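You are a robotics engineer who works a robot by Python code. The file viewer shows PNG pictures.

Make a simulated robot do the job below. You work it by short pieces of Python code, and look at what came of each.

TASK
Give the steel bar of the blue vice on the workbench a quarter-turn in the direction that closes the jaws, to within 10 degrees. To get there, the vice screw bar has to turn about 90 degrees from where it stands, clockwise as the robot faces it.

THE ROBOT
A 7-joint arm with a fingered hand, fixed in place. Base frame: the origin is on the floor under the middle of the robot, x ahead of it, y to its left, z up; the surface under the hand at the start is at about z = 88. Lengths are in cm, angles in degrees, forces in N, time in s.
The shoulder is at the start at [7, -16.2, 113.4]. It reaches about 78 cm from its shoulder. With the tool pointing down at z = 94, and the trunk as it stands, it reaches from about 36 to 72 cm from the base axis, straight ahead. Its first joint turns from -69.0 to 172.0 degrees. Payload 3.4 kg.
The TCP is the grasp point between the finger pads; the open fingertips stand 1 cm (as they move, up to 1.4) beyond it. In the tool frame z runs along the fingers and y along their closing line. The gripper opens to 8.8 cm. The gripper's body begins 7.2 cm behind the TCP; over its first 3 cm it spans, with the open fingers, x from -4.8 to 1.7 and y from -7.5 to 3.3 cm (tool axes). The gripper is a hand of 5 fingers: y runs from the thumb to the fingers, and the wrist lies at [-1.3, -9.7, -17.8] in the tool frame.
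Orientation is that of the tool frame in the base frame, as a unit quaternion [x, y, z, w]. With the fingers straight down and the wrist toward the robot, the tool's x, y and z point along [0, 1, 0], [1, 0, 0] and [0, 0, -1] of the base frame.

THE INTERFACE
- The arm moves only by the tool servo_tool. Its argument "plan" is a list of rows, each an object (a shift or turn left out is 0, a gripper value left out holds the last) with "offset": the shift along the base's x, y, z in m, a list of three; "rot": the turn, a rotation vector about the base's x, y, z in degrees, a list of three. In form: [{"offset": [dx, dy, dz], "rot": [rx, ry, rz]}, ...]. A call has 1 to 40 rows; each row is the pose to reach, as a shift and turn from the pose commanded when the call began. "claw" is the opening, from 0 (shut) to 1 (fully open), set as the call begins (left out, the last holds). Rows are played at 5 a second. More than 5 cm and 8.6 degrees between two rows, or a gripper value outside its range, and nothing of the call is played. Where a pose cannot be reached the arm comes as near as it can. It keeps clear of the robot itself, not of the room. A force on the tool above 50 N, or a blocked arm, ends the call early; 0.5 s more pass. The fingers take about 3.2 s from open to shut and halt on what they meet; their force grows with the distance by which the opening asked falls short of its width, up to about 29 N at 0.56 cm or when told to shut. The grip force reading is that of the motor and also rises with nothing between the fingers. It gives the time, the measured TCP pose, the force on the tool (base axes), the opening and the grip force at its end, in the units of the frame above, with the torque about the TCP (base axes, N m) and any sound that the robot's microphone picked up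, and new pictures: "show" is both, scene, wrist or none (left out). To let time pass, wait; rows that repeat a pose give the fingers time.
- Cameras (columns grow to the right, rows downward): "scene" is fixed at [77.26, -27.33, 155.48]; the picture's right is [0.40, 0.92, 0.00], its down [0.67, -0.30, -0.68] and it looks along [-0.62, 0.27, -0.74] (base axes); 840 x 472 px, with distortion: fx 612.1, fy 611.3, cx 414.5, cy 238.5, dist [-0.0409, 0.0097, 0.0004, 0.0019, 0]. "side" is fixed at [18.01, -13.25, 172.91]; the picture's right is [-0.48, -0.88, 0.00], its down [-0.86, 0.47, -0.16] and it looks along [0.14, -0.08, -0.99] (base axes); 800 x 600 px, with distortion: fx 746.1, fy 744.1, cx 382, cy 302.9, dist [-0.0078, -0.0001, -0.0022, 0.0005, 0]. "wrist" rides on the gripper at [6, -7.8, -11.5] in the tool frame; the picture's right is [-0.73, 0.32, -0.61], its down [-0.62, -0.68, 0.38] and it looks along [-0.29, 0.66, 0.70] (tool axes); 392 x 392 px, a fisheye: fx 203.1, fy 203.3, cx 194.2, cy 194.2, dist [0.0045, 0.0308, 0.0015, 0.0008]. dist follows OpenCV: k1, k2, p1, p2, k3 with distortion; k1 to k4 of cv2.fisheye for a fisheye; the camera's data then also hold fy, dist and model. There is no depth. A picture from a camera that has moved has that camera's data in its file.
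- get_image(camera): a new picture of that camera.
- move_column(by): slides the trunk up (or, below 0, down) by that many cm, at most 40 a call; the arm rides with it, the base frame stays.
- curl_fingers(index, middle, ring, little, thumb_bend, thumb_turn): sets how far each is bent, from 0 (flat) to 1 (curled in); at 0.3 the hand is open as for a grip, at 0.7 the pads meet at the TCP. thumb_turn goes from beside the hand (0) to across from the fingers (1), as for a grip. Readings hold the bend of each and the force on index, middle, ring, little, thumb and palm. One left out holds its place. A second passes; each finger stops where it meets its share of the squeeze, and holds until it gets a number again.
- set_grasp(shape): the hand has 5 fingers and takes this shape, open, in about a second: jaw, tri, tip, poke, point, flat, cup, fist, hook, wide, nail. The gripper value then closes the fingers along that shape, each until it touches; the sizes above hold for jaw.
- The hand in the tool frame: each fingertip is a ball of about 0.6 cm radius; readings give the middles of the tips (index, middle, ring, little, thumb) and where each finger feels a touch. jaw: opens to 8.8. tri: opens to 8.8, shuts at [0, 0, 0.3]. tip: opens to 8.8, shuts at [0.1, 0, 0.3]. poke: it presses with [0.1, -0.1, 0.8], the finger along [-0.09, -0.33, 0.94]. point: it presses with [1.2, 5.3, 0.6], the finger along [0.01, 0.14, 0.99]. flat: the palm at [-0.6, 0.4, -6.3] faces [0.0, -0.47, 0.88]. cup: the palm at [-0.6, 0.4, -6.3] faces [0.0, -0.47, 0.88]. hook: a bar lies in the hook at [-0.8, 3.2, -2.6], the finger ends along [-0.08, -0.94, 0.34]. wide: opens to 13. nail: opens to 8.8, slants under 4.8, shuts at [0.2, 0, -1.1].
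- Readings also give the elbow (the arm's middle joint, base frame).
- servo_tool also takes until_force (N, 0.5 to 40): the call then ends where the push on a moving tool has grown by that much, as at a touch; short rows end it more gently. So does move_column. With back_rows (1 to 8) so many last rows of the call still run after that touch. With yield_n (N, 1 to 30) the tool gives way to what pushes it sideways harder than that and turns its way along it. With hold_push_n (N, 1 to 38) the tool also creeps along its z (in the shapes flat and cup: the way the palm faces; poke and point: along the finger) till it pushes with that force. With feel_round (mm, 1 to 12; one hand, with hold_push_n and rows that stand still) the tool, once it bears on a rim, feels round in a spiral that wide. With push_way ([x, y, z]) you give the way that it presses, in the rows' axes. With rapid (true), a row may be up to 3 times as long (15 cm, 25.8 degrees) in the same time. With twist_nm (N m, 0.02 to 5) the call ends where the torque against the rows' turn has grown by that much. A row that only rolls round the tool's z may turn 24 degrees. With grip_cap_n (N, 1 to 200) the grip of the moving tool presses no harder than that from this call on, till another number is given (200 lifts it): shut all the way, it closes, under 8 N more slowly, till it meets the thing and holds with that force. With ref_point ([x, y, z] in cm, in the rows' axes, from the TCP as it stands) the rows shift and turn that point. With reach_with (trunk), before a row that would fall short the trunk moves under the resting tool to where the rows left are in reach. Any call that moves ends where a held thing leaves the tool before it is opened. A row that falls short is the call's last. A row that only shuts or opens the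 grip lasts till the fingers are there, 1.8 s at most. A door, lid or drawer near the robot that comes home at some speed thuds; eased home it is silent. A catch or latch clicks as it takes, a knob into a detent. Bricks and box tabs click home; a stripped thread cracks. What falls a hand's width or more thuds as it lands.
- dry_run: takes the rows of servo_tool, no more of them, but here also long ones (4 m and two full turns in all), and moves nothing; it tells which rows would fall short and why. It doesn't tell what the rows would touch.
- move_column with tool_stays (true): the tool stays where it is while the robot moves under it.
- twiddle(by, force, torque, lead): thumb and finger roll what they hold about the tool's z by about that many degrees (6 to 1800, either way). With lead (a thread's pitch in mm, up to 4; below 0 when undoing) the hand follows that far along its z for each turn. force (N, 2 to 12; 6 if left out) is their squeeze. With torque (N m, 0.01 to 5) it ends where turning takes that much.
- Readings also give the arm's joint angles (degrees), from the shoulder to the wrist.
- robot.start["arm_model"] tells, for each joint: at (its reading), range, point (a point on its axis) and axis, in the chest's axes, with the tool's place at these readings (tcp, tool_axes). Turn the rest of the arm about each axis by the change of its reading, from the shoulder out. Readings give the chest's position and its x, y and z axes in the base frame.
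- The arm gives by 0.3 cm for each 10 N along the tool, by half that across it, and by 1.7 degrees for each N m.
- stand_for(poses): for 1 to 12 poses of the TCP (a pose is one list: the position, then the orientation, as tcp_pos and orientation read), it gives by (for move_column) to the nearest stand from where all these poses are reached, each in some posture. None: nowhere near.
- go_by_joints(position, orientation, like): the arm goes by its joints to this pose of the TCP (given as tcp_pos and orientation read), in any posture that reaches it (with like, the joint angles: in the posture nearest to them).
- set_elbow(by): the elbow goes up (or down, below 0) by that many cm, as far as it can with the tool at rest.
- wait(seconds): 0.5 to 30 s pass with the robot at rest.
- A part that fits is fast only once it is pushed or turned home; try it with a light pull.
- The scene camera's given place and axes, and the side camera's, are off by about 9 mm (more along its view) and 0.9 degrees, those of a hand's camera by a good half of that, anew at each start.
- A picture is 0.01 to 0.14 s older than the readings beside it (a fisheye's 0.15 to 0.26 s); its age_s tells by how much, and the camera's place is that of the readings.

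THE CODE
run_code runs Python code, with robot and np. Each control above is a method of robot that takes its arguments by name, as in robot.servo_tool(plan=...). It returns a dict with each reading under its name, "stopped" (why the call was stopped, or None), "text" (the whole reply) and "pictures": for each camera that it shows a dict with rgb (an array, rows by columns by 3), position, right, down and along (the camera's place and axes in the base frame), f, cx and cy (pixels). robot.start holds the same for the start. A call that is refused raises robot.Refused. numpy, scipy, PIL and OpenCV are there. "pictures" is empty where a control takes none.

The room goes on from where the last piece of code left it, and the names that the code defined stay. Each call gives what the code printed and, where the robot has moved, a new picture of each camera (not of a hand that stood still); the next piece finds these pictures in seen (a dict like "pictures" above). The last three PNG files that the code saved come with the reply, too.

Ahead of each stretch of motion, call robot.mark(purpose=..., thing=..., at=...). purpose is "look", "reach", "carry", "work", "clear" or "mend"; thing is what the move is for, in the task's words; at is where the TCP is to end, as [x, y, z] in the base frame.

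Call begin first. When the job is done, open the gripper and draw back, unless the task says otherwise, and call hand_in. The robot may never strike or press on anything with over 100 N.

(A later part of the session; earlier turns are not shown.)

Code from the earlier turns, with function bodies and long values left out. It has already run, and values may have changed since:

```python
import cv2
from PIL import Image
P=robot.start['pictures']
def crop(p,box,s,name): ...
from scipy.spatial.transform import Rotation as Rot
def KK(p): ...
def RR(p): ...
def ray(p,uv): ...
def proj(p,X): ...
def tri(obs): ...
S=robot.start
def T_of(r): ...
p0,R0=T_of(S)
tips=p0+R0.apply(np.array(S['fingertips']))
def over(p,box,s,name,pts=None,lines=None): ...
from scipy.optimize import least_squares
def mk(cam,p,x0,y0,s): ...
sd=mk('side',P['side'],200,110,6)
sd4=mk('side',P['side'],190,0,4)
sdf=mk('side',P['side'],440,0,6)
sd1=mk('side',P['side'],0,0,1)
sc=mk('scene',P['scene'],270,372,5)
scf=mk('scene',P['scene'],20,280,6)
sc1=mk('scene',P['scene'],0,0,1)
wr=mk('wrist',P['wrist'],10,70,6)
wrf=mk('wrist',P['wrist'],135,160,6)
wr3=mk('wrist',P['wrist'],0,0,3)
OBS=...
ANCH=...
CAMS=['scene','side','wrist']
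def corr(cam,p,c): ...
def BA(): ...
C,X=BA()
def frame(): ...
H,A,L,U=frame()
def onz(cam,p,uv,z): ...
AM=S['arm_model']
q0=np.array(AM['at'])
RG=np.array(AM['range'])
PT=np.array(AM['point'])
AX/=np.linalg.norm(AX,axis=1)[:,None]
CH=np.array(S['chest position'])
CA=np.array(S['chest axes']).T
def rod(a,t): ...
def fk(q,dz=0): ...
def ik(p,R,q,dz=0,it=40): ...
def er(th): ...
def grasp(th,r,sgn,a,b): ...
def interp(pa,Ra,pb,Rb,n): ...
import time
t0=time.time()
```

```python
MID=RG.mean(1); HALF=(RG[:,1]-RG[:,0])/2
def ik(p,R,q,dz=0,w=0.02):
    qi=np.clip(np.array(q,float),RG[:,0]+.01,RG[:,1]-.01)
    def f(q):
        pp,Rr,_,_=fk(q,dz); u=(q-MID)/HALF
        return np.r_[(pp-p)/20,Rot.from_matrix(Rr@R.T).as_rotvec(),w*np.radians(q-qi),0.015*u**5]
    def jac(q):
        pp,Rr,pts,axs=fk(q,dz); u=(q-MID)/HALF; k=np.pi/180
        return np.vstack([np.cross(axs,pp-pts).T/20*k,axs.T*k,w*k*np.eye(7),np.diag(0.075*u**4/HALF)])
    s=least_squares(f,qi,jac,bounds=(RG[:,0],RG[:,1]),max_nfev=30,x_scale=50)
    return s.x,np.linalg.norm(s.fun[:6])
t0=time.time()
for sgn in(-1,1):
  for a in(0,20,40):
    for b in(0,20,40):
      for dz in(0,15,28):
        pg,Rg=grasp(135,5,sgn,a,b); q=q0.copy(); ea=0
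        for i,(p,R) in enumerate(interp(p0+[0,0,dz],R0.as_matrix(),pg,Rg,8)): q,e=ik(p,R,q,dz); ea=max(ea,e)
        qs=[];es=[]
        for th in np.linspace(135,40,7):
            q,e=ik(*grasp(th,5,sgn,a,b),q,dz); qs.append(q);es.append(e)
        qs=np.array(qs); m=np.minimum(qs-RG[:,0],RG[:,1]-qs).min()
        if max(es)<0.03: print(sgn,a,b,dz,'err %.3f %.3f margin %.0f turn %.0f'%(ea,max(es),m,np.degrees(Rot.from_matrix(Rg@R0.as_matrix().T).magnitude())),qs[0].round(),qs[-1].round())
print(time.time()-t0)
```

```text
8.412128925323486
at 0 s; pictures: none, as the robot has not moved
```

```python
print(fk(q0)); print(ik(p0+[2,2,2],R0.as_matrix(),q0))
for sgn,a,b in[(-1,0,20),(-1,20,40),(1,40,20)]:
  for dz in (0,25):
    pg,Rg=grasp(135,5,sgn,a,b); q=q0.copy(); print(sgn,a,b,dz,np.linalg.det(Rg))
    for p,R in interp(p0+[0,0,dz],R0.as_matrix(),pg,Rg,6): q,e=ik(p,R,q,dz); print(q.round(),round(e,3))
    for th in np.linspace(135,40,5):
        q,e=ik(*grasp(th,5,sgn,a,b),q,dz); print(' ',th,q.round(),round(e,3),fk(q,dz)[2][[3,5]].round().tolist())
```

```text
(array([ 40.31 , -36.755, 111.402]), array([[-0.001,  1.   , -0.   ],
       [ 1.   ,  0.001, -0.001],
       [-0.001, -0.   , -1.   ]]), array([[  6.95 ,  -9.54 , 113.388],
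       [  6.95 , -16.19 , 113.392],
       [  6.54 , -25.363, 114.63 ],
       [  8.11 , -46.713, 118.839],
       [ 15.95 , -45.663, 122.761],
       [ 30.63 , -38.018, 129.19 ],
       [ 33.94 , -38.018, 124.8  ]]), array([[ 0.   , -1.   ,  0.   ],
       [-0.949, -0.   , -0.314],
       [-0.044, -0.99 ,  0.134],
       [-0.458,  0.139,  0.878],
       [ 0.827,  0.431,  0.362],
       [-0.352,  0.898, -0.265],
       [ 0.602,  0.   , -0.799]]))
(array([   5.728,  111.083,   13.924,  111.167,  -78.93 ,   66.227,
       -152.808]), np.float64(0.00047238509431163036))
-1 0 20 0 1.0000000000000002
[  -0.  113.   14.  121.  -89.   63. -155.] 0.0
[ -15.  125.   20.  127.  -98.   57. -151.] 0.0
[ -28.  136.   29.  130. -107.   59. -147.] 0.0
[ -42.  145.   39.  130. -115.   68. -148.] 0.001
[ -59.  147.   52.  128. -123.   81. -160.] 0.049
[ -66.  147.   55.  129. -133.   81. -172.] 0.21
  135.0 [ -66.  147.   55.  129. -133.   81. -172.] 0.21 [[32.0, -31.0, 123.0], [36.0, -8.0, 110.0]]
  111.25 [ -61.  147.   46.  136. -149.   81. -147.] 0.119 [[32.0, -31.0, 125.0], [33.0, -10.0, 109.0]]
  87.5 [ -54.  147.   33.  143. -164.   81. -120.] 0.188 [[30.0, -32.0, 127.0], [30.0, -13.0, 109.0]]
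  63.75 [ -49.  147.   29.  144. -164.   81. -100.] 0.432 [[29.0, -32.0, 129.0], [30.0, -14.0, 110.0]]
  40.0 [ -45.  147.   25.  144. -164.   81.  -79.] 0.698 [[27.0, -32.0, 130.0], [30.0, -15.0, 110.0]]
-1 0 20 25 1.0000000000000002
[  -3.  109.   11.  125.  -98.   61. -150.] 0.0
[ -28.  122.   19.  131. -118.   54. -136.] 0.001
[ -52.  136.   28.  131. -135.   60. -126.] 0.001
[ -66.  147.   30.  126. -144.   64. -128.] 0.1
[ -66.  147.   25.  124. -152.   52. -139.] 0.47
[ -66.  147.   22.  123. -159.   43. -150.] 0.842
  135.0 [ -66.  147.   22.  123. -159.   43. -150.] 0.842 [[32.0, -32.0, 147.0], [36.0, -18.0, 125.0]]
  111.25 [ -66.  147.   23.  125. -164.   48. -132.] 0.765 [[32.0, -32.0, 147.0], [36.0, -18.0, 125.0]]
  87.5 [ -66.  147.   24.  127. -164.   56. -115.] 0.833 [[32.0, -32.0, 147.0], [35.0, -17.0, 125.0]]
  63.75 [ -66.  147.   24.  130. -164.   66.  -96.] 1.006 [[32.0, -32.0, 147.0], [34.0, -17.0, 125.0]]
  40.0 [ -66.  147.   22.  132. -164.   76.  -72.] 1.214 [[32.0, -32.0, 147.0], [32.0, -17.0, 125.0]]
-1 20 40 0 0.9999999999999998
[   0.  110.   15.  118.  -84.   63. -161.] 0.001
[ -15.  120.   22.  121.  -85.   56. -165.] 0.001
[ -27.  129.   29.  121.  -88.   53. -169.] 0.001
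[ -37.  139.   34.  121.  -91.   51. -172.] 0.01
[ -47.  147.   41.  120.  -99.   54. -172.] 0.062
[ -61.  147.   54.  123. -114.   67. -172.] 0.198
  135.0 [ -62.  147.   54.  123. -114.   67. -172.] 0.198 [[32.0, -31.0, 125.0], [39.0, -9.0, 113.0]]
  111.25 [ -54.  138.   46.  131. -128.   52. -164.] 0.0 [[28.0, -35.0, 126.0], [36.0, -14.0, 114.0]]
  87.5 [ -65.  117.   51.  143. -164.   52. -150.] 0.005 [[22.0, -43.0, 118.0], [31.0, -20.0, 110.0]]
  63.75 [ -66.   96.   54.  142. -164.   29. -157.] 0.298 [[13.0, -47.0, 114.0], [29.0, -26.0, 109.0]]
  40.0 [ -20.   58.    6.  134. -164.    6. -172.] 0.347 [[4.0, -42.0, 97.0], [27.0, -30.0, 100.0]]
-1 20 40 25 0.9999999999999998
[  -1.  106.   11.  122.  -91.   61. -157.] 0.0
[ -25.  118.   17.  125. -102.   46. -153.] 0.0
[ -46.  130.   24.  124. -118.   41. -145.] 0.0
[ -63.  142.   30.  119. -128.   43. -144.] 0.001
[ -66.  147.   26.  116. -135.   33. -150.] 0.274
[ -66.  147.   23.  116. -140.   26. -161.] 0.651
  135.0 [ -66.  147.   23.  116. -140.   26. -161.] 0.651 [[32.0, -32.0, 147.0], [39.0, -19.0, 125.0]]
  111.25 [ -66.  147.   21.  119. -164.   27. -132.] 0.52 [[32.0, -32.0, 147.0], [38.0, -20.0, 124.0]]
  87.5 [ -66.  147.   23.  120. -164.   33. -124.] 0.661 [[32.0, -32.0, 147.0], [38.0, -18.0, 125.0]]
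  63.75 [ -66.   97.   26.  122. -164.    0. -170.] 0.923 [[12.0, -47.0, 138.0], [29.0, -34.0, 122.0]]
  40.0 [   5.   40.  -38.   63. -164.  -56. -172.] 0.617 [[11.0, -35.0, 114.0], [30.0, -34.0, 96.0]]
1 40 20 0 1.0
[  16.  102.    3.  129. -104.   67. -124.] 0.001
[  -7.  113.   14.  140. -126.   66.  -84.] 0.002
[ -28.  134.   22.  144. -138.   77.  -43.] 0.02
[ -38.  147.   25.  141. -137.   81.  -19.] 0.142
[ -46.  147.   31.  135. -134.   81.  -13.] 0.384
[ -54.  147.   38.  129. -132.   81.   -5.] 0.619
  135.0 [ -54.  147.   38.  129. -132.   81.   -5.] 0.619 [[30.0, -32.0, 127.0], [37.0, -12.0, 111.0]]
  111.25 [ -51.  147.   34.  135. -133.   81.   20.] 0.519 [[29.0, -32.0, 128.0], [34.0, -13.0, 111.0]]
  87.5 [ -49.  147.   30.  140. -140.   81.   47.] 0.458 [[29.0, -32.0, 129.0], [32.0, -14.0, 110.0]]
  63.75 [ -50.  147.   23.  143. -150.   81.   74.] 0.456 [[29.0, -32.0, 128.0], [30.0, -16.0, 108.0]]
  40.0 [ -53.  147.   18.  144. -162.   81.  100.] 0.513 [[30.0, -32.0, 127.0], [29.0, -17.0, 106.0]]
1 40 20 25 1.0
[  22.  100.  -11.  132. -112.   64. -121.] 0.001
[  43.   82.  -43.  142. -145.   81.  -96.] 0.009
[ 117.   60. -147.  139. -164.   81.  -44.] 0.104
[ 105.   40. -147.  125. -158.   81.  -19.] 0.299
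[  94.   16. -147.  104. -137.   81.    0.] 0.399
[  78.    2. -147.   76. -128.   81.    9.] 0.426
  135.0 [  78.    2. -147.   76. -128.   81.    9.] 0.426 [[37.0, -16.0, 130.0], [42.0, -3.0, 107.0]]
  111.25 [  80.    7. -147.   87. -134.   81.   36.] 0.416 [[37.0, -18.0, 131.0], [39.0, -5.0, 108.0]]
  87.5 [  78.   13. -147.   93. -147.   81.   61.] 0.438 [[36.0, -22.0, 130.0], [36.0, -8.0, 107.0]]
  63.75 [  73.   19. -147.   94. -164.   81.   84.] 0.474 [[35.0, -25.0, 127.0], [34.0, -12.0, 105.0]]
  40.0 [  66.   15. -147.   83. -164.   81.  108.] 0.526 [[34.0, -23.0, 124.0], [34.0, -11.0, 101.0]]
at 0 s; pictures: none, as the robot has not moved
```

```python
import os; print(os.cpu_count())
seeds=[q0,np.array([0,40,-10,100,-90,40,-120.]),np.array([0,40,-10,100,60,-40,20.]),np.array([-20,30,0,100,-60,-40,-100.]),np.array([-20,30,0,100,90,40,60.])]
def track(fun,ths,q,dz):
    qs=[];es=[]
    for i,th in enumerate(ths):
        q,e=ik(*fun(th),q,dz,0.004 if i==0 else 0.015); qs.append(q);es.append(e)
        if e>0.03: return None
    qs=np.array(qs)
    if np.abs(np.diff(qs,axis=0)).max()>50: return None
    return qs,np.minimum(qs-RG[:,0],RG[:,1]-qs).min()
t0=time.time(); RES=[]
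for sgn in(-1,1):
  for a in(-80,-60,-40,-20,0,20,40,60):
    for b in(-20,0,20,40,60):
      for dz in(0,15,28):
        for si,s in enumerate(seeds):
            r=track(lambda th:grasp(th,5,sgn,a,b),np.linspace(135,42,7),s,dz)
            if r: RES.append((sgn,a,b,dz,si,r[1],r[0]))
    if time.time()-t0>100: print('cut',sgn,a); break
print(time.time()-t0)
last=None
for r in RES:
    key=(r[:4],tuple((r[6][0]/20).round()))
    if key!=last and r[5]>3: print(r[:5],'m %.0f'%r[5],r[6][0].round(),r[6][-1].round())
    last=key
```

```text
-70.  -1.]
(-1, -40, 0, 15, 1) m 8 [  10.  -15.  -20.   70. -104.  -71.  -39.] [ -6.  -8. -19. 104. -92. -65.  35.]
(-1, -40, 0, 15, 2) m 9 [  10.  -14.  -22.   70. -103.  -72.  -39.] [ -6.  -8. -19. 104. -92. -65.  35.]
(-1, -40, 0, 15, 3) m 8 [  10.  -15.  -21.   70. -104.  -72.  -39.] [ -6.  -8. -19. 104. -92. -65.  35.]
(-1, -20, -20, 0, 1) m 17 [  2.  -2. -27. 121. -62. -57. -99.] [  -1.   -1.  -26.  114. -108.  -64.   22.]
(-1, -20, -20, 15, 1) m 9 [ -2.   1. -27.  94. -87. -48. -58.] [  -3.   -5.  -19.   82. -126.  -72.   58.]
(-1, -20, -20, 15, 2) m 9 [  2.   8. -36.  94. -80. -57. -56.] [  -3.   -5.  -19.   82. -126.  -72.   58.]
(-1, -20, 0, 0, 1) m 8 [  8. -15. -24. 117. -67. -71. -95.] [ -5.   1. -24. 130. -83. -56.  13.]
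(-1, -20, 0, 15, 1) m 16 [  2.  -7. -26.  94. -76. -61. -61.] [  -9.    5.  -26.  101. -103.  -61.   54.]
(-1, -20, 0, 28, 1) m 11 [  9.  -6. -28.  58. -90. -60. -26.] [  -2.   -0.  -24.   61. -120.  -70.   86.]
(-1, -20, 0, 28, 2) m 11 [ 11.  -3. -36.  58. -83. -65. -25.] [  -2.   -0.  -24.   61. -119.  -70.   86.]
(-1, -20, 0, 28, 3) m 11 [  9.  -5. -31.  58. -88. -62. -26.] [  -2.   -0.  -24.   61. -120.  -70.   86.]
(-1, -20, 20, 15, 1) m 7 [  8. -16. -19.  93. -70. -72. -62.] [-16.   8. -19. 115. -84. -41.  50.]
(-1, -20, 20, 15, 2) m 8 [  8. -15. -20.  93. -70. -73. -62.] [-16.   8. -19. 115. -84. -41.  50.]
(-1, -20, 20, 15, 3) m 7 [  8. -16. -19.  93. -70. -72. -62.] [-16.   8. -19. 115. -84. -41.  50.]
(-1, -20, 20, 28, 1) m 12 [ 12. -11. -22.  62. -75. -66. -31.] [  -7.   14.  -33.   81. -101.  -57.   86.]
(-1, -20, 20, 28, 2) m 12 [ 13.  -9. -27.  62. -71. -69. -31.] [  -7.   14.  -33.   81. -100.  -57.   86.]
(-1, -20, 20, 28, 3) m 12 [ 12. -11. -24.  62. -74. -67. -31.] [  -7.   14.  -33.   81. -101.  -57.   86.]
(-1, -20, 40, 28, 2) m 7 [ 17. -14. -16.  64. -61. -74. -34.] [-16. -11.  13.  91. -36.  14.   7.]
(-1, -20, 60, 15, 2) m 7 [  98.    6. -138.   87.   77.  -74.   36.] [  47.   64. -104.  123.  -55.  -66.  112.]
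(-1, -20, 60, 28, 2) m 7 [  72.    5. -129.   64.   60.  -74.   31.] [ 30.  49. -97.  92. -70. -63. 128.]
(-1, -20, 60, 28, 3) m 3 [ 23. -20.  -1.  64. -54. -78. -36.] [-17.  18.  -8.  92.  17.   9.  -8.]
(-1, 0, -20, 15, 2) m 4 [  4.  24. -43. 110. -49. -56. -64.] [  -2.    4.  -23.   74. -138.  -77.   76.]
(-1, 0, -20, 15, 3) m 4 [ -6.   9. -25. 110. -48. -41. -82.] [  -3.    3.  -23.   74. -139.  -77.   76.]
(-1, 0, 0, 15, 2) m 18 [  1.   2. -26. 111. -43. -63. -81.] [  -8.   17.  -32.   93. -119.  -63.   74.]
(-1, 0, 20, 15, 1) m 7 [  5. -15. -14. 108. -44. -74. -88.] [-21.  -8.   5. 107. -10.  20. -37.]
(-1, 0, 20, 15, 4) m 8 [  5. -15. -14. 108. 135.  73.  92.] [-20. -13.  10. 107. 154. -22. 157.]
(-1, 0, 20, 28, 1) m 9 [  5.  -5. -21.  84. -47. -59. -60.] [-10.  -9.  12.  68. -12.  49. -37.]
(-1, 0, 20, 28, 4) m 9 [  4.  -7. -19.  84. 132.  58. 118.] [ -8. -14.  23.  68. 153. -52. 152.]
(-1, 0, 40, 28, 2) m 8 [ 13. -11. -13.  80. -39. -73. -61.] [-15.  10.  -5.  80.   3.  32. -25.]
(-1, 0, 60, 15, 2) m 11 [  95.   18. -127.   92.   74.  -70.   15.] [  41.   66. -100.  115.  -78.  -56.  115.]
(-1, 0, 60, 28, 2) m 13 [  70.   16. -117.   72.   57.  -68.   10.] [ 26.  49. -93.  83. -94. -59. 133.]
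(-1, 20, -20, 0, 1) m 4 [ 27.  43. -43. 140.   4. -75. -74.] [-10.  -8.   2. 105.  -2.  49. -71.]
(-1, 20, -20, 0, 2) m 4 [ 42.  51. -61. 140.   2. -74. -59.] [   2.   29.  -39.  105. -126.  -70.   61.]
(-1, 20, -20, 0, 3) m 4 [ 25.  41. -40. 140.   4. -75. -77.] [-10.  -7.   1. 105.  -1.  49. -72.]
(-1, 20, 0, 15, 1) m 13 [   0.    4.  -15.  121.   -9.  -68. -104.] [-11.   9. -11.  81.  15.  60. -69.]
(-1, 20, 0, 15, 2) m 8 [ 20.  34. -50. 121.  -6. -73. -61.] [-12.  -4.   6.  81.  -9.  60. -52.]
(-1, 20, 0, 15, 3) m 13 [   0.    5.  -16.  121.   -9.  -68. -103.] [-11.   9. -11.  81.  15.  60. -69.]
(-1, 20, 20, 15, 2) m 8 [  86.   33. -122.  116.   29.  -72.    0.] [  12.   48.  -70.   96. -106.  -73.   88.]
(-1, 20, 20, 28, 1) m 9 [  4.   0. -16.  95. -15. -63. -87.] [ -2.  12. -17.  48.  10.  72. -49.]
(-1, 20, 20, 28, 2) m 9 [ 24.  27. -58.  95.  -1. -69. -45.] [ -3.   4.   3.  48. -12.  72. -39.]
(-1, 20, 20, 28, 3) m 9 [  4.   1. -17.  95. -15. -63. -86.] [ -2.  11. -16.  48.  10.  72. -48.]
(-1, 20, 40, 15, 2) m 13 [  90.   30. -119.  106.   55.  -68.   -3.] [ 30.  60. -92. 105. -96. -66. 100.]
(-1, 20, 40, 28, 2) m 10 [  62.   27. -104.   87.   37.  -65.  -11.] [  16.   39.  -80.   66. -114.  -71.  121.]
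(-1, 20, 40, 28, 3) m 3 [ 13. -12.  -2.  87. -21. -78. -89.] [ -2.  31. -40.  66.  31.  56. -44.]
(-1, 20, 60, 28, 2) m 17 [  66.   23. -104.   73.   64.  -64.  -18.] [ -5.  34. -27.  72.   1.  43.  -7.]
(-1, 40, -20, 0, 1) m 7 [  21.   44.  -22.  136. -140.   65.   89.] [   4.   33.  -35.   94. -146.  -74.   85.]
(-1, 40, -20, 0, 2) m 8 [ 38.  60. -47. 136.  34. -52. -70.] [ -4.  14.  -9.  94.   8.  65. -72.]
(-1, 40, -20, 0, 3) m 8 [ 28.  53. -34. 136.  37. -57. -80.] [ -3.  19. -15.  94.  15.  67. -78.]
(-1, 40, 0, 0, 1) m 5 [  66.   56.  -68.  133. -133.   68.  127.] [  -5.   42.  -30.  108. -140.  -56.   94.]
(-1, 40, 0, 0, 2) m 5 [ 77.  58. -81. 133.  47. -63. -48.] [  11.   53.  -56.  108. -123.  -69.   80.]
(-1, 40, 20, 15, 1) m 16 [ 60.  47. -81. 115.  43. -65. -44.] [-11.  23. -10.  83.  -4.  58. -40.]
(-1, 40, 40, 15, 2) m 18 [  81.   40. -102.  103.   69.  -63.  -36.] [-11.  41. -20.  94.   5.  43. -29.]
(-1, 40, 40, 28, 2) m 9 [ 53.  34. -85.  85.  52. -60. -47.] [  7.  31. -46.  48.  15.  72. -40.]
(-1, 40, 40, 28, 3) m 8 [ 41.  31. -64.  85.  44. -70. -56.] [  9.  32. -52.  48.  21.  73. -42.]
(-1, 40, 60, 0, 2) m 10 [ 114.   30. -121.   89.  116.  -71.  -44.] [  81.   84. -117.  123.   59.   33.  -41.]
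(-1, 40, 60, 15, 2) m 15 [  88.   30. -111.   85.   95.  -66.  -41.] [ 40.  67. -94.  98.  51.  49. -45.]
(-1, 40, 60, 15, 3) m 13 [  86.   31. -109.   85.   93.  -68.  -41.] [ 40.  67. -94.  98.  51.  49. -45.]
(-1, 40, 60, 28, 2) m 16 [ 65.  24. -98.  66.  80. -63. -49.] [ 29.  46. -92.  61.  43.  65. -38.]
(-1, 60, 0, 0, 1) m 5 [  57.   59.  -53.  122. -101.   60.   98.] [  19.   56.  -60.   95. -142.  -76.   97.]
(-1, 60, 0, 0, 2) m 6 [ 59.  60. -55. 122.  80. -58. -82.] [ 15.  54. -54.  95.  36.  75. -80.]
(-1, 60, 60, 15, 2) m 9 [  88.   28. -113.   73.  115.  -70.  -71.] [  -5.   39.   -5.   90.  134.  -60. -163.]
(-1, 60, 60, 15, 3) m 9 [  87.   29. -111.   73.  114.  -71.  -71.] [  -5.   39.   -5.   90.  134.  -60. -163.]
(1, 20, 0, 15, 4) m 4 [  4. -18. -12.  74.  59.  76. -33.] [ -6. -14. -14.  97.  90.  70.  38.]
(1, 40, -20, 0, 4) m 12 [ -1.   0. -25. 121.  98.  57. -64.] [ -2. -10. -19. 108.  74.  69.  45.]
(1, 40, -20, 15, 2) m 8 [ -6.  -3. -19.  92.  70.  53. -22.] [ -1. -13.  -9.  73.  59.  73.  81.]
(1, 40, -20, 15, 4) m 8 [ -5.  -0. -22.  92.  74.  56. -23.] [ -1. -13.  -9.  73.  59.  73.  81.]
(1, 40, 0, 0, 4) m 11 [  4. -12. -23. 121. 100.  69. -90.] [ -8.  -5. -20. 124.  95.  62.  17.]
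(1, 40, 0, 15, 4) m 16 [ -3.  -7. -21.  97.  88.  64. -54.] [ -9.  -2. -19.  93.  80.  62.  55.]
(1, 40, 0, 28, 4) m 11 [  3.  -9. -17.  60.  73.  66. -20.] [  3.  -7. -13.  46.  62.  70.  91.]
(1, 40, 20, 15, 4) m 5 [  3. -18. -17.  95.  90.  74. -76.] [-16.   2. -17. 110. 103.  51.  24.]
(1, 40, 20, 28, 4) m 7 [  7. -16. -13.  62.  84.  72. -45.] [ -7.   5. -24.  74.  86.  55.  61.]
(1, 60, -20, 0, 4) m 10 [  1.   8. -21. 134. 134.  61. -80.] [ -4.   3. -21. 105.  67.  63.  64.]
(1, 60, -20, 15, 4) m 7 [ -7.  12. -26. 108. 108.  48. -40.] [  0.  -5. -11.  64.  45.  74. 101.]
(1, 60, 0, 0, 4) m 6 [   6.  -13.  -15.  134.  131.   73. -113.] [-12.   5. -17. 120.  84.  45.  39.]
(1, 60, 0, 15, 4) m 18 [ -5.   1. -21. 113. 122.  59. -76.] [ -8.  10. -25.  84.  66.  63.  75.]
(1, 60, 20, 15, 4) m 10 [   1.  -13.  -15.  111.  119.   71. -101.] [-17.  13. -18. 102.  80.  41.  49.]
(1, 60, 20, 28, 4) m 18 [  1.  -5. -19.  85. 113.  63. -71.] [ -2.  13. -35.  58.  68.  61.  82.]
(1, 60, 40, 28, 2) m 7 [  9. -16. -10.  76. -71. -74.  92.] [-13. -14.  19.  81. -30.  17. 129.]
at 0 s; pictures: none, as the robot has not moved
```

```python
def pose7(p,R): return [float(v) for v in np.r_[p,Rot.from_matrix(R).as_quat()]]
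def rows(poses,pc,Rc): return [{'offset':((p-pc)/100).tolist(),'rot':np.degrees(Rot.from_matrix(R@Rc.T).as_rotvec()).tolist()} for p,R in poses]
for a,b in[(0,0),(-10,0),(-10,-10),(-20,0),(-20,-15)]:
    ps=[grasp(th,4.3,-1,a,b) for th in np.linspace(135,40,6)]
    pre=(ps[0][0]-6*A,ps[0][1])
    print(a,b,robot.stand_for(poses=[pose7(*x) for x in [pre]+ps])['text'])
    try: print('  ',robot.dry_run(plan=rows([pre]+ps,p0,R0.as_matrix()))['text'])
    except Exception as e: print(e)
```

```text
0 0 by: 10.0
   would fall short: row 1, 2, 3, 4, 5, 6, 7 (row 1: joint 2, 4, 6 at its end (1 is at the shoulder); short by 11.8 cm and 44.0 degrees; another posture of the arm reaches the last pose; with reach_with the robot looks for a place from which the rows are in reach)
fingertips at the last pose, as now bent (base frame): [[47.1, -15.5, 99.1], [46.4, -16.3, 100.1], [45.4, -16.8, 101.0], [43.5, -16.5, 101.6], [42.2, -20.2, 91.8]]
-10 0 by: 10.0
   would fall short: row 1, 2, 3, 4, 5, 6, 7 (row 1: joint 2, 6 at its end (1 is at the shoulder); short by 13.9 cm and 52.0 degrees; another posture of the arm reaches the last pose; with reach_with the robot looks for a place from which the rows are in reach)
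fingertips at the last pose, as now bent (base frame): [[47.6, -16.2, 99.0], [47.0, -17.0, 100.0], [46.0, -17.5, 100.9], [44.2, -17.0, 101.8], [41.6, -19.6, 91.9]]
-10 -10 by: 0.0
   would fall short: row 1, 2, 3, 4, 5, 6, 7 (row 1: joint 2, 4, 6 at its end (1 is at the shoulder); short by 14.8 cm and 59.0 degrees; another posture of the arm reaches the last pose; with reach_with the robot looks for a place from which the rows are in reach)
fingertips at the last pose, as now bent (base frame): [[47.6, -16.3, 99.0], [46.8, -16.9, 100.0], [45.8, -17.2, 100.9], [44.0, -16.4, 101.7], [41.6, -19.6, 91.9]]
-20 0 by: 10.0
   would fall short: row 1, 2, 3, 4, 5, 6, 7 (row 1: joint 2, 6 at its end (1 is at the shoulder); short by 15.6 cm and 59.0 degrees; another posture of the arm reaches the last pose; with reach_with the robot looks for a place from which the rows are in reach)
fingertips at the last pose, as now bent (base frame): [[48.1, -16.9, 98.8], [47.4, -17.7, 99.7], [46.5, -18.2, 100.7], [44.9, -17.6, 101.8], [41.1, -18.9, 92.0]]
-20 -15 by: 10.0
   would fall short: row 1, 2, 3, 4, 5, 6, 7 (row 1: joint 2, 4, 6 at its end (1 is at the shoulder); short by 16.8 cm and 70.0 degrees; another posture of the arm reaches the last pose; with reach_with the robot looks for a place from which the rows are in reach)
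fingertips at the last pose, as now bent (base frame): [[48.1, -17.0, 98.8], [47.3, -17.5, 99.8], [46.3, -17.7, 100.8], [44.7, -16.6, 101.7], [41.1, -18.9, 92.0]]
at 0 s; pictures: scene, wrist, side
```

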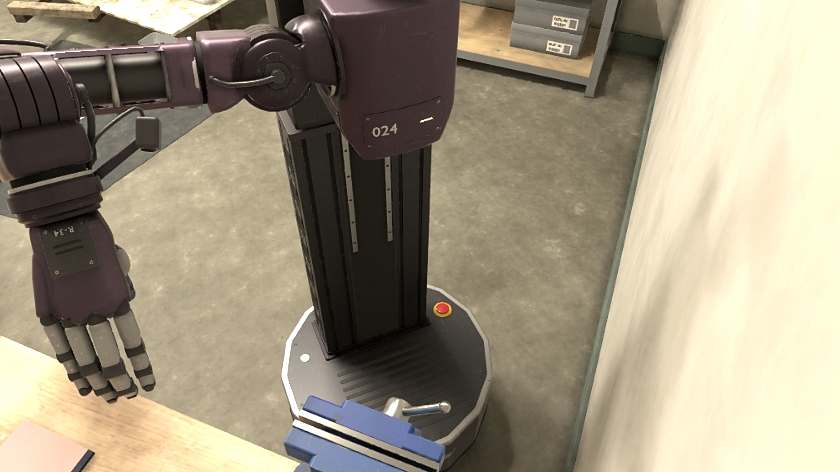

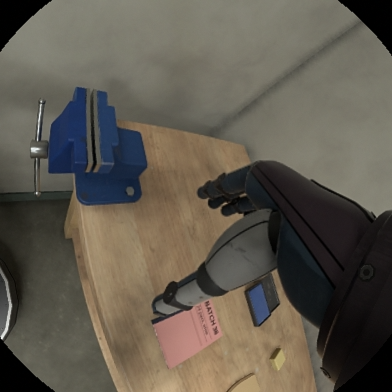

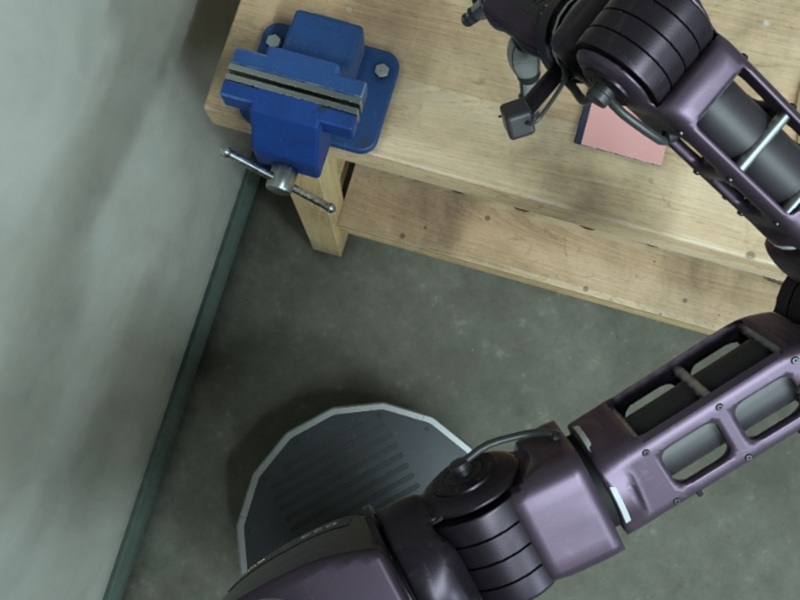

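```python
F=lambda Y:(np.array(Y)-H)@np.array([A,L,U]).T
handpts=np.array(list(S['fingertips'])+[[6,-7.8,-11.5],[2,6.2,-3],[-4.8,6.2,-3],[-4.8,3.3,-8],[2,3.3,-8],[2,-7.5,-10],[-4.8,-7.5,-10]])
def boxd(Y,lo,hi): return np.linalg.norm(np.maximum(0,np.maximum(np.array(lo)-Y,Y-np.array(hi))),axis=1).min()
def clear(p,R):
    Y=F(p+handpts@R.T)
    return np.array([boxd(Y,[-1.2,-6,-6],[2,6,6]),boxd(Y,[2,-7.2,-5],[20,7.2,8]),boxd(Y,[8,-150,-90],[80,13,-4.8]),26-Y[:,1].max()])
for a,b,dz in[(0,0,15),(-10,0,15),(-10,0,20),(-10,-5,17),(-5,0,20)]:
    pg,Rg=grasp(135,4.3,-1,a,b); pre=pg-8*A+2*U
    q,e=ik(pre,Rg,[0,0,-28,105,-55,-60,-70],dz,0.004); print(a,b,dz,q.round(),e,fk(q,dz)[2][3])
    qq=q
    for th in np.linspace(135,40,6):
        qq,e=ik(*grasp(th,4.3,-1,a,b),qq,dz,0.01); print('   ',th,qq.round(),round(e,3),fk(qq,dz)[2][3].round())
    if (a,dz)==(-10,20):
      for s in np.linspace(0,1,11):
        p,R,pts,_=fk(q0+(q-q0)*s,dz); print(round(s,1),p.round(1),F(p).round(1),clear(p,R).round(1))
```

```text
0 0 15 [ -9.  -6. -32. 118. -55. -64. -84.] 0.00019953855863239997 [  4.335 -11.241  97.873]
    135.0 [ -2.   0. -23. 111. -43. -60. -84.] 0.0 [  9. -15.  97.]
    116.0 [ -7.   4. -22. 114. -47. -46. -64.] 0.0 [  6. -17.  97.]
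    97.0 [-13.   4. -17. 113. -62. -30. -35.] 0.0 [  3. -17.  98.]
    78.0 [-11.  14. -26. 109. -92. -37.  16.] 0.0 [  3. -23.  98.]
    59.0 [  -9.   19.  -33.  100. -108.  -52.   50.] 0.0 [  5. -25.  99.]
    40.0 [  -8.   15.  -31.   90. -122.  -64.   78.] 0.0 [  5. -23.  98.]
-10 0 15 [ -8.  -9. -34. 110. -71. -65. -72.] 0.0002113728853415948 [  5.034 -10.035  98.041]
    135.0 [ -0.  -2. -26. 104. -60. -60. -72.] 0.0 [  9. -14.  98.]
    116.0 [ -4.   2. -26. 108. -64. -53. -50.] 0.0 [  7. -16.  97.]
    97.0 [ -7.   6. -27. 109. -74. -48. -23.] 0.0 [  6. -18.  97.]
    78.0 [ -8.  10. -29. 107. -88. -49.   9.] 0.0 [  5. -20.  98.]
    59.0 [  -8.   13.  -31.  102. -101.  -55.   40.] 0.0 [  5. -21.  98.]
    40.0 [  -9.   10.  -28.   95. -114.  -62.   68.] 0.0 [  5. -20.  98.]
-10 0 20 [ -8.  -6. -34. 100. -74. -63. -61.] 0.00015032800168606093 [  5.233 -11.337 102.794]
    135.0 [  0.  -0. -28.  93. -65. -57. -59.] 0.0 [ 10. -15. 103.]
    116.0 [ -3.   4. -29.  97. -71. -51. -36.] 0.0 [  8. -17. 102.]
    97.0 [ -5.   8. -30.  97. -82. -49.  -7.] 0.0 [  7. -19. 103.]
    78.0 [ -6.  12. -33.  95. -95. -53.  23.] 0.0 [  6. -21. 103.]
    59.0 [  -6.   12.  -32.   89. -108.  -59.   52.] 0.0 [  6. -21. 103.]
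    40.0 [  -7.    7.  -27.   80. -120.  -66.   79.] 0.0 [  6. -19. 102.]
0.0 [ 40.3 -36.8 131.4] [ 10.4 -19.5  38.6] [35.8 31.6 43.1 39.7]
0.1 [ 44.6 -32.2 127. ] [ 10.1 -13.2  34.2] [30.1 26.  38.4 34.8]
0.2 [ 47.9 -27.7 124. ] [ 9.3 -7.7 31.2] [25.6 21.7 34.5 30.6]
0.3 [ 50.5 -24.  121.9] [ 8.5 -3.3 29.1] [23.1 17.2 30.  26.6]
0.4 [ 52.4 -21.4 120. ] [ 8.1 -0.1 27.2] [18.9 12.9 25.7 23.7]
0.5 [ 53.6 -19.8 117.6] [ 7.8  1.9 24.8] [13.   8.4 21.2 21.5]
0.6 [ 54.  -18.6 114.5] [ 7.3  3.  21.7] [ 7.2  4.3 17.2 19.8]
0.7 [ 53.3 -17.4 110.4] [ 5.8  3.4 17.6] [ 3.   1.5 14.9 18.3]
0.8 [ 51.2 -15.4 105.8] [ 3.   3.3 13. ] [ 0.   0.  11.4 16.7]
0.9 [ 47.9 -12.2 101.4] [-1.6  3.2  8.6] [ 0.   2.1 12.  15.6]
1.0 [43.3 -7.8 97.9] [-8.  3.  5.] [ 5.7  8.8 16.2 14.9]
-10 -5 17 [ -9.  -4. -35. 106. -73. -61. -67.] 0.00012353411120024306 [  4.601 -12.134  99.72 ]
    135.0 [ -1.   2. -28. 100. -64. -56. -65.] 0.0 [  9. -16.  99.]
    116.0 [ -4.   5. -29. 102. -72. -50. -41.] 0.0 [  7. -18.  99.]
    97.0 [ -5.   9. -31. 101. -84. -49. -11.] 0.0 [  7. -20. 100.]
    78.0 [ -6.  12. -33.  98. -97. -54.  19.] 0.0 [  6. -21. 100.]
    59.0 [  -6.   11.  -31.   92. -110.  -60.   47.] 0.0 [  6. -20. 100.]
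    40.0 [  -7.    5.  -26.   85. -122.  -66.   73.] 0.0 [  6. -18.  99.]
-5 0 20 [ -9.  -4. -34. 105. -66. -61. -66.] 0.0001224510679347011 [  4.737 -12.325 102.686]
    135.0 [ -1.   2. -28.  98. -56. -56. -65.] 0.0 [  9. -16. 102.]
    116.0 [ -5.   6. -27. 101. -64. -47. -41.] 0.0 [  7. -18. 102.]
    97.0 [ -7.  11. -29. 100. -80. -44.  -8.] 0.0 [  6. -21. 103.]
    78.0 [ -6.  16. -34.  96. -96. -50.  26.] 0.0 [  6. -23. 103.]
    59.0 [  -6.   15.  -35.   88. -110.  -59.   56.] 0.0 [  6. -23. 103.]
    40.0 [  -6.    9.  -29.   78. -124.  -67.   84.] 0.0 [  6. -20. 103.]
at 0 s; pictures: none, as the robot has not moved
```

```python
a,b,dz=-8,0,20
pg,Rg=grasp(135,4.3,-1,a,b)
for f in[(-6,1,16),(-7,1,18),(-7,0,14)]:
    pre=H+np.array(f)@np.array([A,L,U])
    q,e=ik(pre,Rg,[0,5,-32,115,-55,-60,-70],dz,0.004); print(f,q.round(),e,fk(q,dz)[2][3])
    print(np.min([clear(*fk(q0+(q-q0)*s,dz)[:2]) for s in np.linspace(0,1,41)],axis=0))
    qq=q
    for g in[(-6,2,10),(-5,3,4),(-2,3,3),(0,3,3)]:
        qq,e=ik(H+np.array(g)@np.array([A,L,U]),Rg,qq,dz,0.02); print('   ',g,qq.round(),round(e,3),fk(qq,dz)[2][3].round())
```

```text
(-6, 1, 16) [ -8. -10. -30. 125. -61. -68. -91.] 0.00031658466066402773 [  5.199  -9.379 103.172]
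[ 6.475  6.56  20.472 16.97 ]
    (-6, 2, 10) [ -9.  -7. -30. 113. -65. -62. -77.] 0.0 [  5. -11. 103.]
    (-5, 3, 4) [ -6.  -4. -30. 100. -68. -58. -63.] 0.0 [  6. -12. 103.]
    (-2, 3, 3) [ -3.  -2. -28.  96. -65. -56. -62.] 0.0 [  8. -14. 102.]
    (0, 3, 3) [ -1.   0. -27.  95. -62. -56. -62.] 0.0 [  9. -15. 102.]
(-7, 1, 18) [ -8. -13. -32. 128. -62. -70. -95.] 0.0004281517539112511 [  5.173  -8.003 103.517]
[ 8.615  8.616 22.569 16.97 ]
    (-6, 2, 10) [ -9.  -7. -30. 113. -65. -62. -77.] 0.0 [  5. -11. 103.]
    (-5, 3, 4) [ -6.  -4. -30. 100. -68. -58. -63.] 0.0 [  6. -12. 103.]
    (-2, 3, 3) [ -3.  -2. -28.  96. -65. -56. -62.] 0.0 [  8. -14. 102.]
    (0, 3, 3) [ -1.  -0. -27.  95. -62. -55. -62.] 0.0 [  9. -15. 102.]
(-7, 0, 14) [-11.  -8. -31. 124. -63. -66. -86.] 0.00024042796009034477 [  3.284 -10.379 103.134]
[ 5.275  5.58  19.397 17.97 ]
    (-6, 2, 10) [ -9.  -7. -30. 113. -65. -62. -77.] 0.0 [  5. -11. 103.]
    (-5, 3, 4) [ -6.  -4. -30. 100. -68. -58. -63.] 0.0 [  6. -12. 103.]
    (-2, 3, 3) [ -3.  -2. -28.  96. -65. -56. -62.] 0.0 [  8. -14. 102.]
    (0, 3, 3) [ -1.   0. -27.  95. -62. -56. -62.] 0.0 [  9. -15. 102.]
at 0 s; pictures: none, as the robot has not moved
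```

```python
for f,th,a_,b_ in[((-5,1,18),115,-8,0),((-5,1,17),120,0,0),((-6,1,16),110,0,0),((-5,1,17),135,0,-10)]:
    pre=H+np.array(f)@np.array([A,L,U]); Rv=grasp(th,4.3,-1,a_,b_)[1]
    q,e=ik(pre,Rv,[0,15,-35,120,-55,-60,-70],dz,0.004); print(f,th,q.round(),e,fk(q,dz)[2][3])
    print(np.min([clear(*fk(q0+(q-q0)*s,dz)[:2]) for s in np.linspace(0,1,41)],axis=0))
```

```text
(-5, 1, 18) 115 [ -7.  -4. -31. 128. -59. -62. -72.] 0.00018827236321561136 [  5.671 -12.572 102.602]
[ 9.241  9.186 23.179 17.028]
(-5, 1, 17) 120 [ -8.  -3. -28. 133. -45. -63. -84.] 0.0002892774536277442 [  5.107 -13.412 102.544]
[ 8.572  8.523 22.507 17.229]
(-6, 1, 16) 110 [-10.   3. -32. 131. -51. -57. -65.] 0.00017469905957138415 [  3.857 -16.273 102.519]
[ 8.951  9.137 23.021 17.531]
(-5, 1, 17) 135 [  -9.   -2.  -28.  133.  -44.  -63. -102.] 0.00031090818928219635 [  4.66  -13.818 102.54 ]
[ 7.344  7.415 21.319 17.64 ]
at 0 s; pictures: none, as the robot has not moved
```

```python
pre=H+np.array([-6,1,16])@np.array([A,L,U]); Rv=grasp(112,4.3,-1,-2,0)[1]
robot.mark(purpose='reach',thing='steel bar of the blue vice',at=pg.tolist())
r=robot.move_column(by=20); print(r['text'])
r=robot.go_by_joints(position=pre.tolist(),orientation=Rot.from_matrix(Rv).as_quat().tolist(),like=[-10,4,-33,130,-52,-59,-65]); print(r['text'])
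print(F(r['tcp_pos']))
```

```text
clock: 3.0
tcp_pos: [40.33, -37.06, 131.32]
orientation: [0.707, 0.707, 0.001, -0.001]
force: [0.6, 0.6, -0.3]
ft_torque: [-0.02, -0.02, 0.01]
opening: 8.8
grip_force: 0.0
shape: jaw
bend: [0.3, 0.3, 0.3, 0.3, 0.3, 0.97]
finger forces: [0.1, 0.1, 0.0, 0.0, 0.0, 0.0]
fingertips: [[0.47, 4.87, 0.15], [-0.93, 4.92, 0.33], [-2.37, 4.92, 0.0], [-3.62, 4.75, -1.57], [-0.01, -5.04, 0.03]]
joint angles: [18.4, 98.0, 9.0, 114.6, -87.1, 77.9, -153.8]
elbow: [8.17, -46.97, 138.98]
trunk travel left (down, up): [-82.0, 12.0]
chest position: [-0.02, -0.27, 133.4]
chest axes: [[1.0, 0.0, -0.0002], [0.0, 1.0, 0.0025], [0.0002, -0.0025, 1.0]]
Traceback (most recent call last):
  File "code13", line 5, in <module>
    r=robot.go_by_joints(position=pre.tolist(),orientation=Rot.from_matrix(Rv).as_quat().tolist(),like=[-10,4,-33,130,-52,-59,-65]); print(r['text'])
Refused: it found no way there; nothing moved
at 3 s; pictures: scene, wrist, side
```

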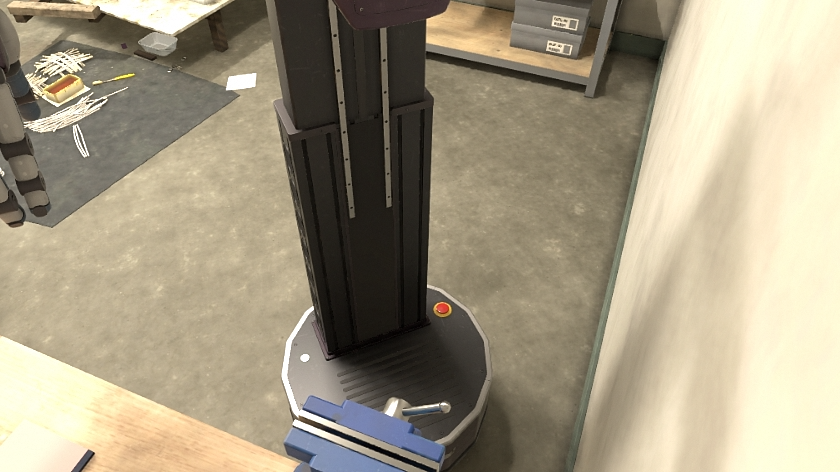

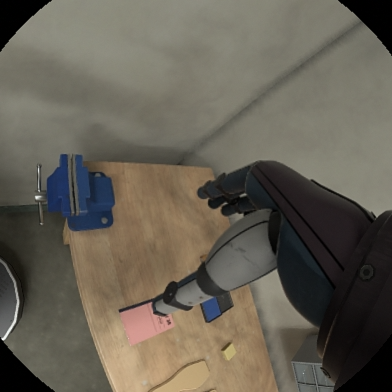

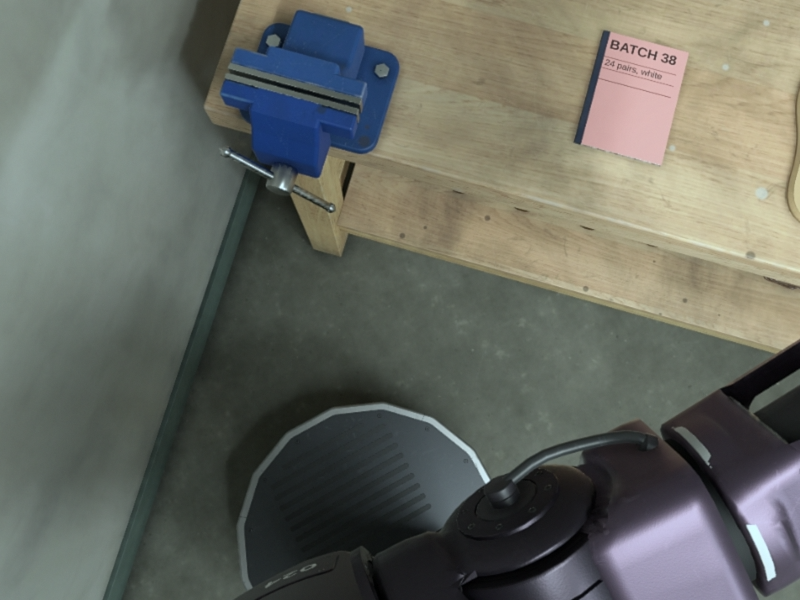

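```python
P1=dict(seen); r1=r; pc,Rc=T_of(r); Rc=Rc.as_matrix()
W=lambda f:H+np.array(f,float)@np.array([A,L,U])
print(robot.stand_for(poses=[pose7(pre,Rv)])['text'])
print(robot.dry_run(plan=rows([(pre,Rv)],pc,Rc))['text'])
for a in(0,-10,10):
  print(a,[(th,robot.stand_for(poses=[pose7(*grasp(th,4.3,-1,a,0))])['text']) for th in (135,112,90,67,42)])
for f in[(-6,1,16),(-6,2,10),(-5,3,4),(-2,3,3),(0,0,18),(-2,0,16)]:
  print(f,[(th,robot.stand_for(poses=[pose7(W(f),grasp(th,4.3,-1,0,0)[1])])['text']) for th in (135,112,90)])
```

```text
by: 0.0
would fall short: row 1 (row 1: joint 4 at its end (1 is at the shoulder); short by 21.9 cm and 67.0 degrees; another posture of the arm reaches the last pose; with reach_with the robot looks for a place from which the rows are in reach)
fingertips at the last pose, as now bent (base frame): [[46.6, -7.7, 106.6], [47.1, -7.3, 107.8], [47.3, -6.7, 109.1], [46.4, -5.3, 110.4], [40.0, -13.7, 110.7]]
0 [(135, 'by: 0.0'), (112, 'by: 0.0'), (90, 'by: 0.0'), (67, 'by: 0.0'), (42, 'by: -10.0')]
-10 [(135, 'by: 0.0'), (112, 'by: 0.0'), (90, 'by: 0.0'), (67, 'by: 0.0'), (42, 'by: -10.0')]
10 [(135, 'by: 0.0'), (112, 'by: 0.0'), (90, 'by: 0.0'), (67, 'by: 0.0'), (42, 'by: -10.0')]
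(-6, 1, 16) [(135, 'by: 0.0'), (112, 'by: 0.0'), (90, 'by: 0.0')]
(-6, 2, 10) [(135, 'by: 0.0'), (112, 'by: 0.0'), (90, 'by: 0.0')]
(-5, 3, 4) [(135, 'by: 0.0'), (112, 'by: 0.0'), (90, 'by: 0.0')]
(-2, 3, 3) [(135, 'by: 0.0'), (112, 'by: 0.0'), (90, 'by: 0.0')]
(0, 0, 18) [(135, 'by: 0.0'), (112, 'by: 0.0'), (90, 'by: 0.0')]
(-2, 0, 16) [(135, 'by: 0.0'), (112, 'by: 0.0'), (90, 'by: 0.0')]
at 3 s; pictures: scene, wrist, side
```

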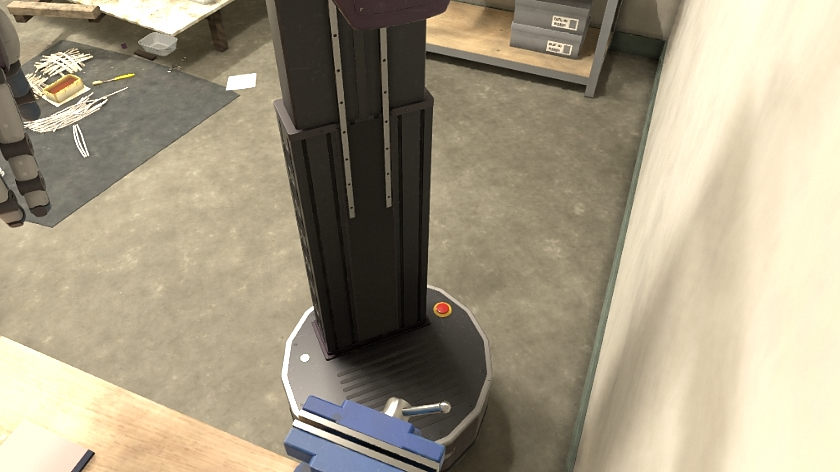

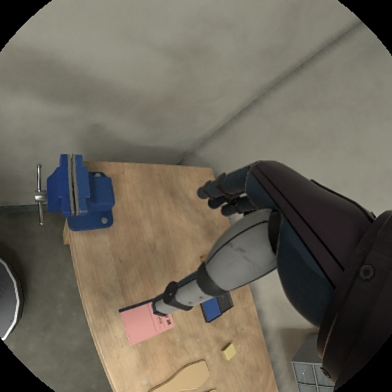

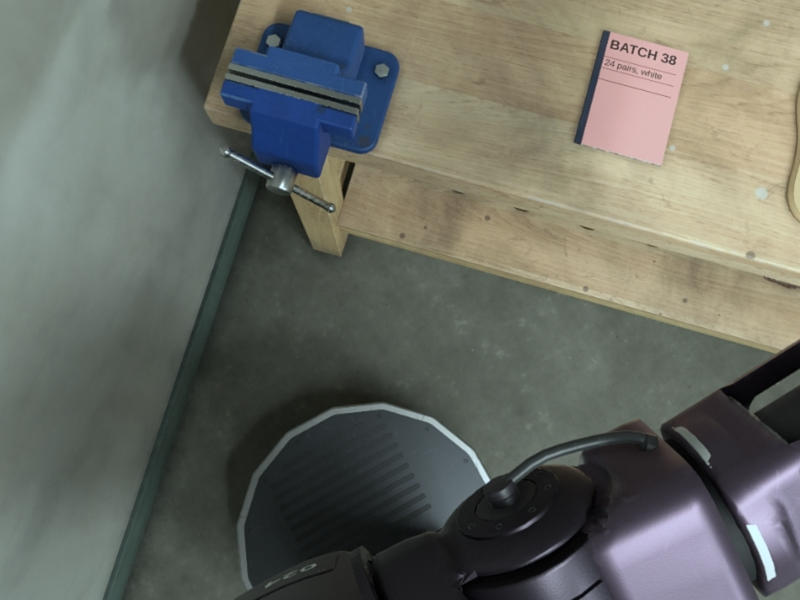

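```python
qc=np.array(r1['joint angles'])
def dry(ps,pc_=None,Rc_=None):
    try: return robot.dry_run(plan=rows(ps,pc if pc_ is None else pc_,Rc if Rc_ is None else Rc_))['text'].split('\nfingertips')[0]
    except Exception as e: return 'refused '+str(e)
q,e=ik(pre,Rv,[-10,4,-33,130,-52,-59,-65],20,0.004)
path=[fk(qc+(q-qc)*s,20)[:2] for s in np.linspace(0,1,13)[1:]]
for (p,R),s in zip(path,np.linspace(0,1,13)[1:]): print(F(p).round(1),np.linalg.norm(p-(pc+(pre-pc)*s)).round(1))
print(dry(path))
full=path+[(W((-5,3,4)),Rg)]+[grasp(th,4.3,-1,-8,0) for th in np.linspace(135,42,7)]
print(dry(full))
```

```text
[  8.5 -13.8  34.7] 4.7
[ 5.8 -8.8 32.4] 8.1
[ 3.1 -4.6 31.4] 10.5
[ 0.9 -1.5 31.5] 12.1
[-0.4  0.6 32. ] 12.7
[-0.8  1.8 32.4] 12.7
[-0.5  2.2 32. ] 12.0
[-0.   2.1 30.5] 10.6
[ 0.2  1.7 27.8] 8.8
[-0.5  1.3 24.2] 6.4
[-2.5  1.  20. ] 3.5
[-6.  1. 16.] 0.0
would fall short: row 9, 10, 11, 12 (row 9: joint 3, 6 at its end (1 is at the shoulder); short by 1.0 cm and 102.0 degrees; another posture of the arm reaches the last pose; with reach_with the robot looks for a place from which the rows are in reach)
would fall short: row 9, 10, 11, 12, 13, 14, 15, 16, 17, 18, 19, 20 (row 9: joint 3, 6 at its end (1 is at the shoulder); short by 1.0 cm and 102.0 degrees; another posture of the arm reaches the last pose; with reach_with the robot looks for a place from which the rows are in reach)
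at 3 s; pictures: scene, wrist, side
```

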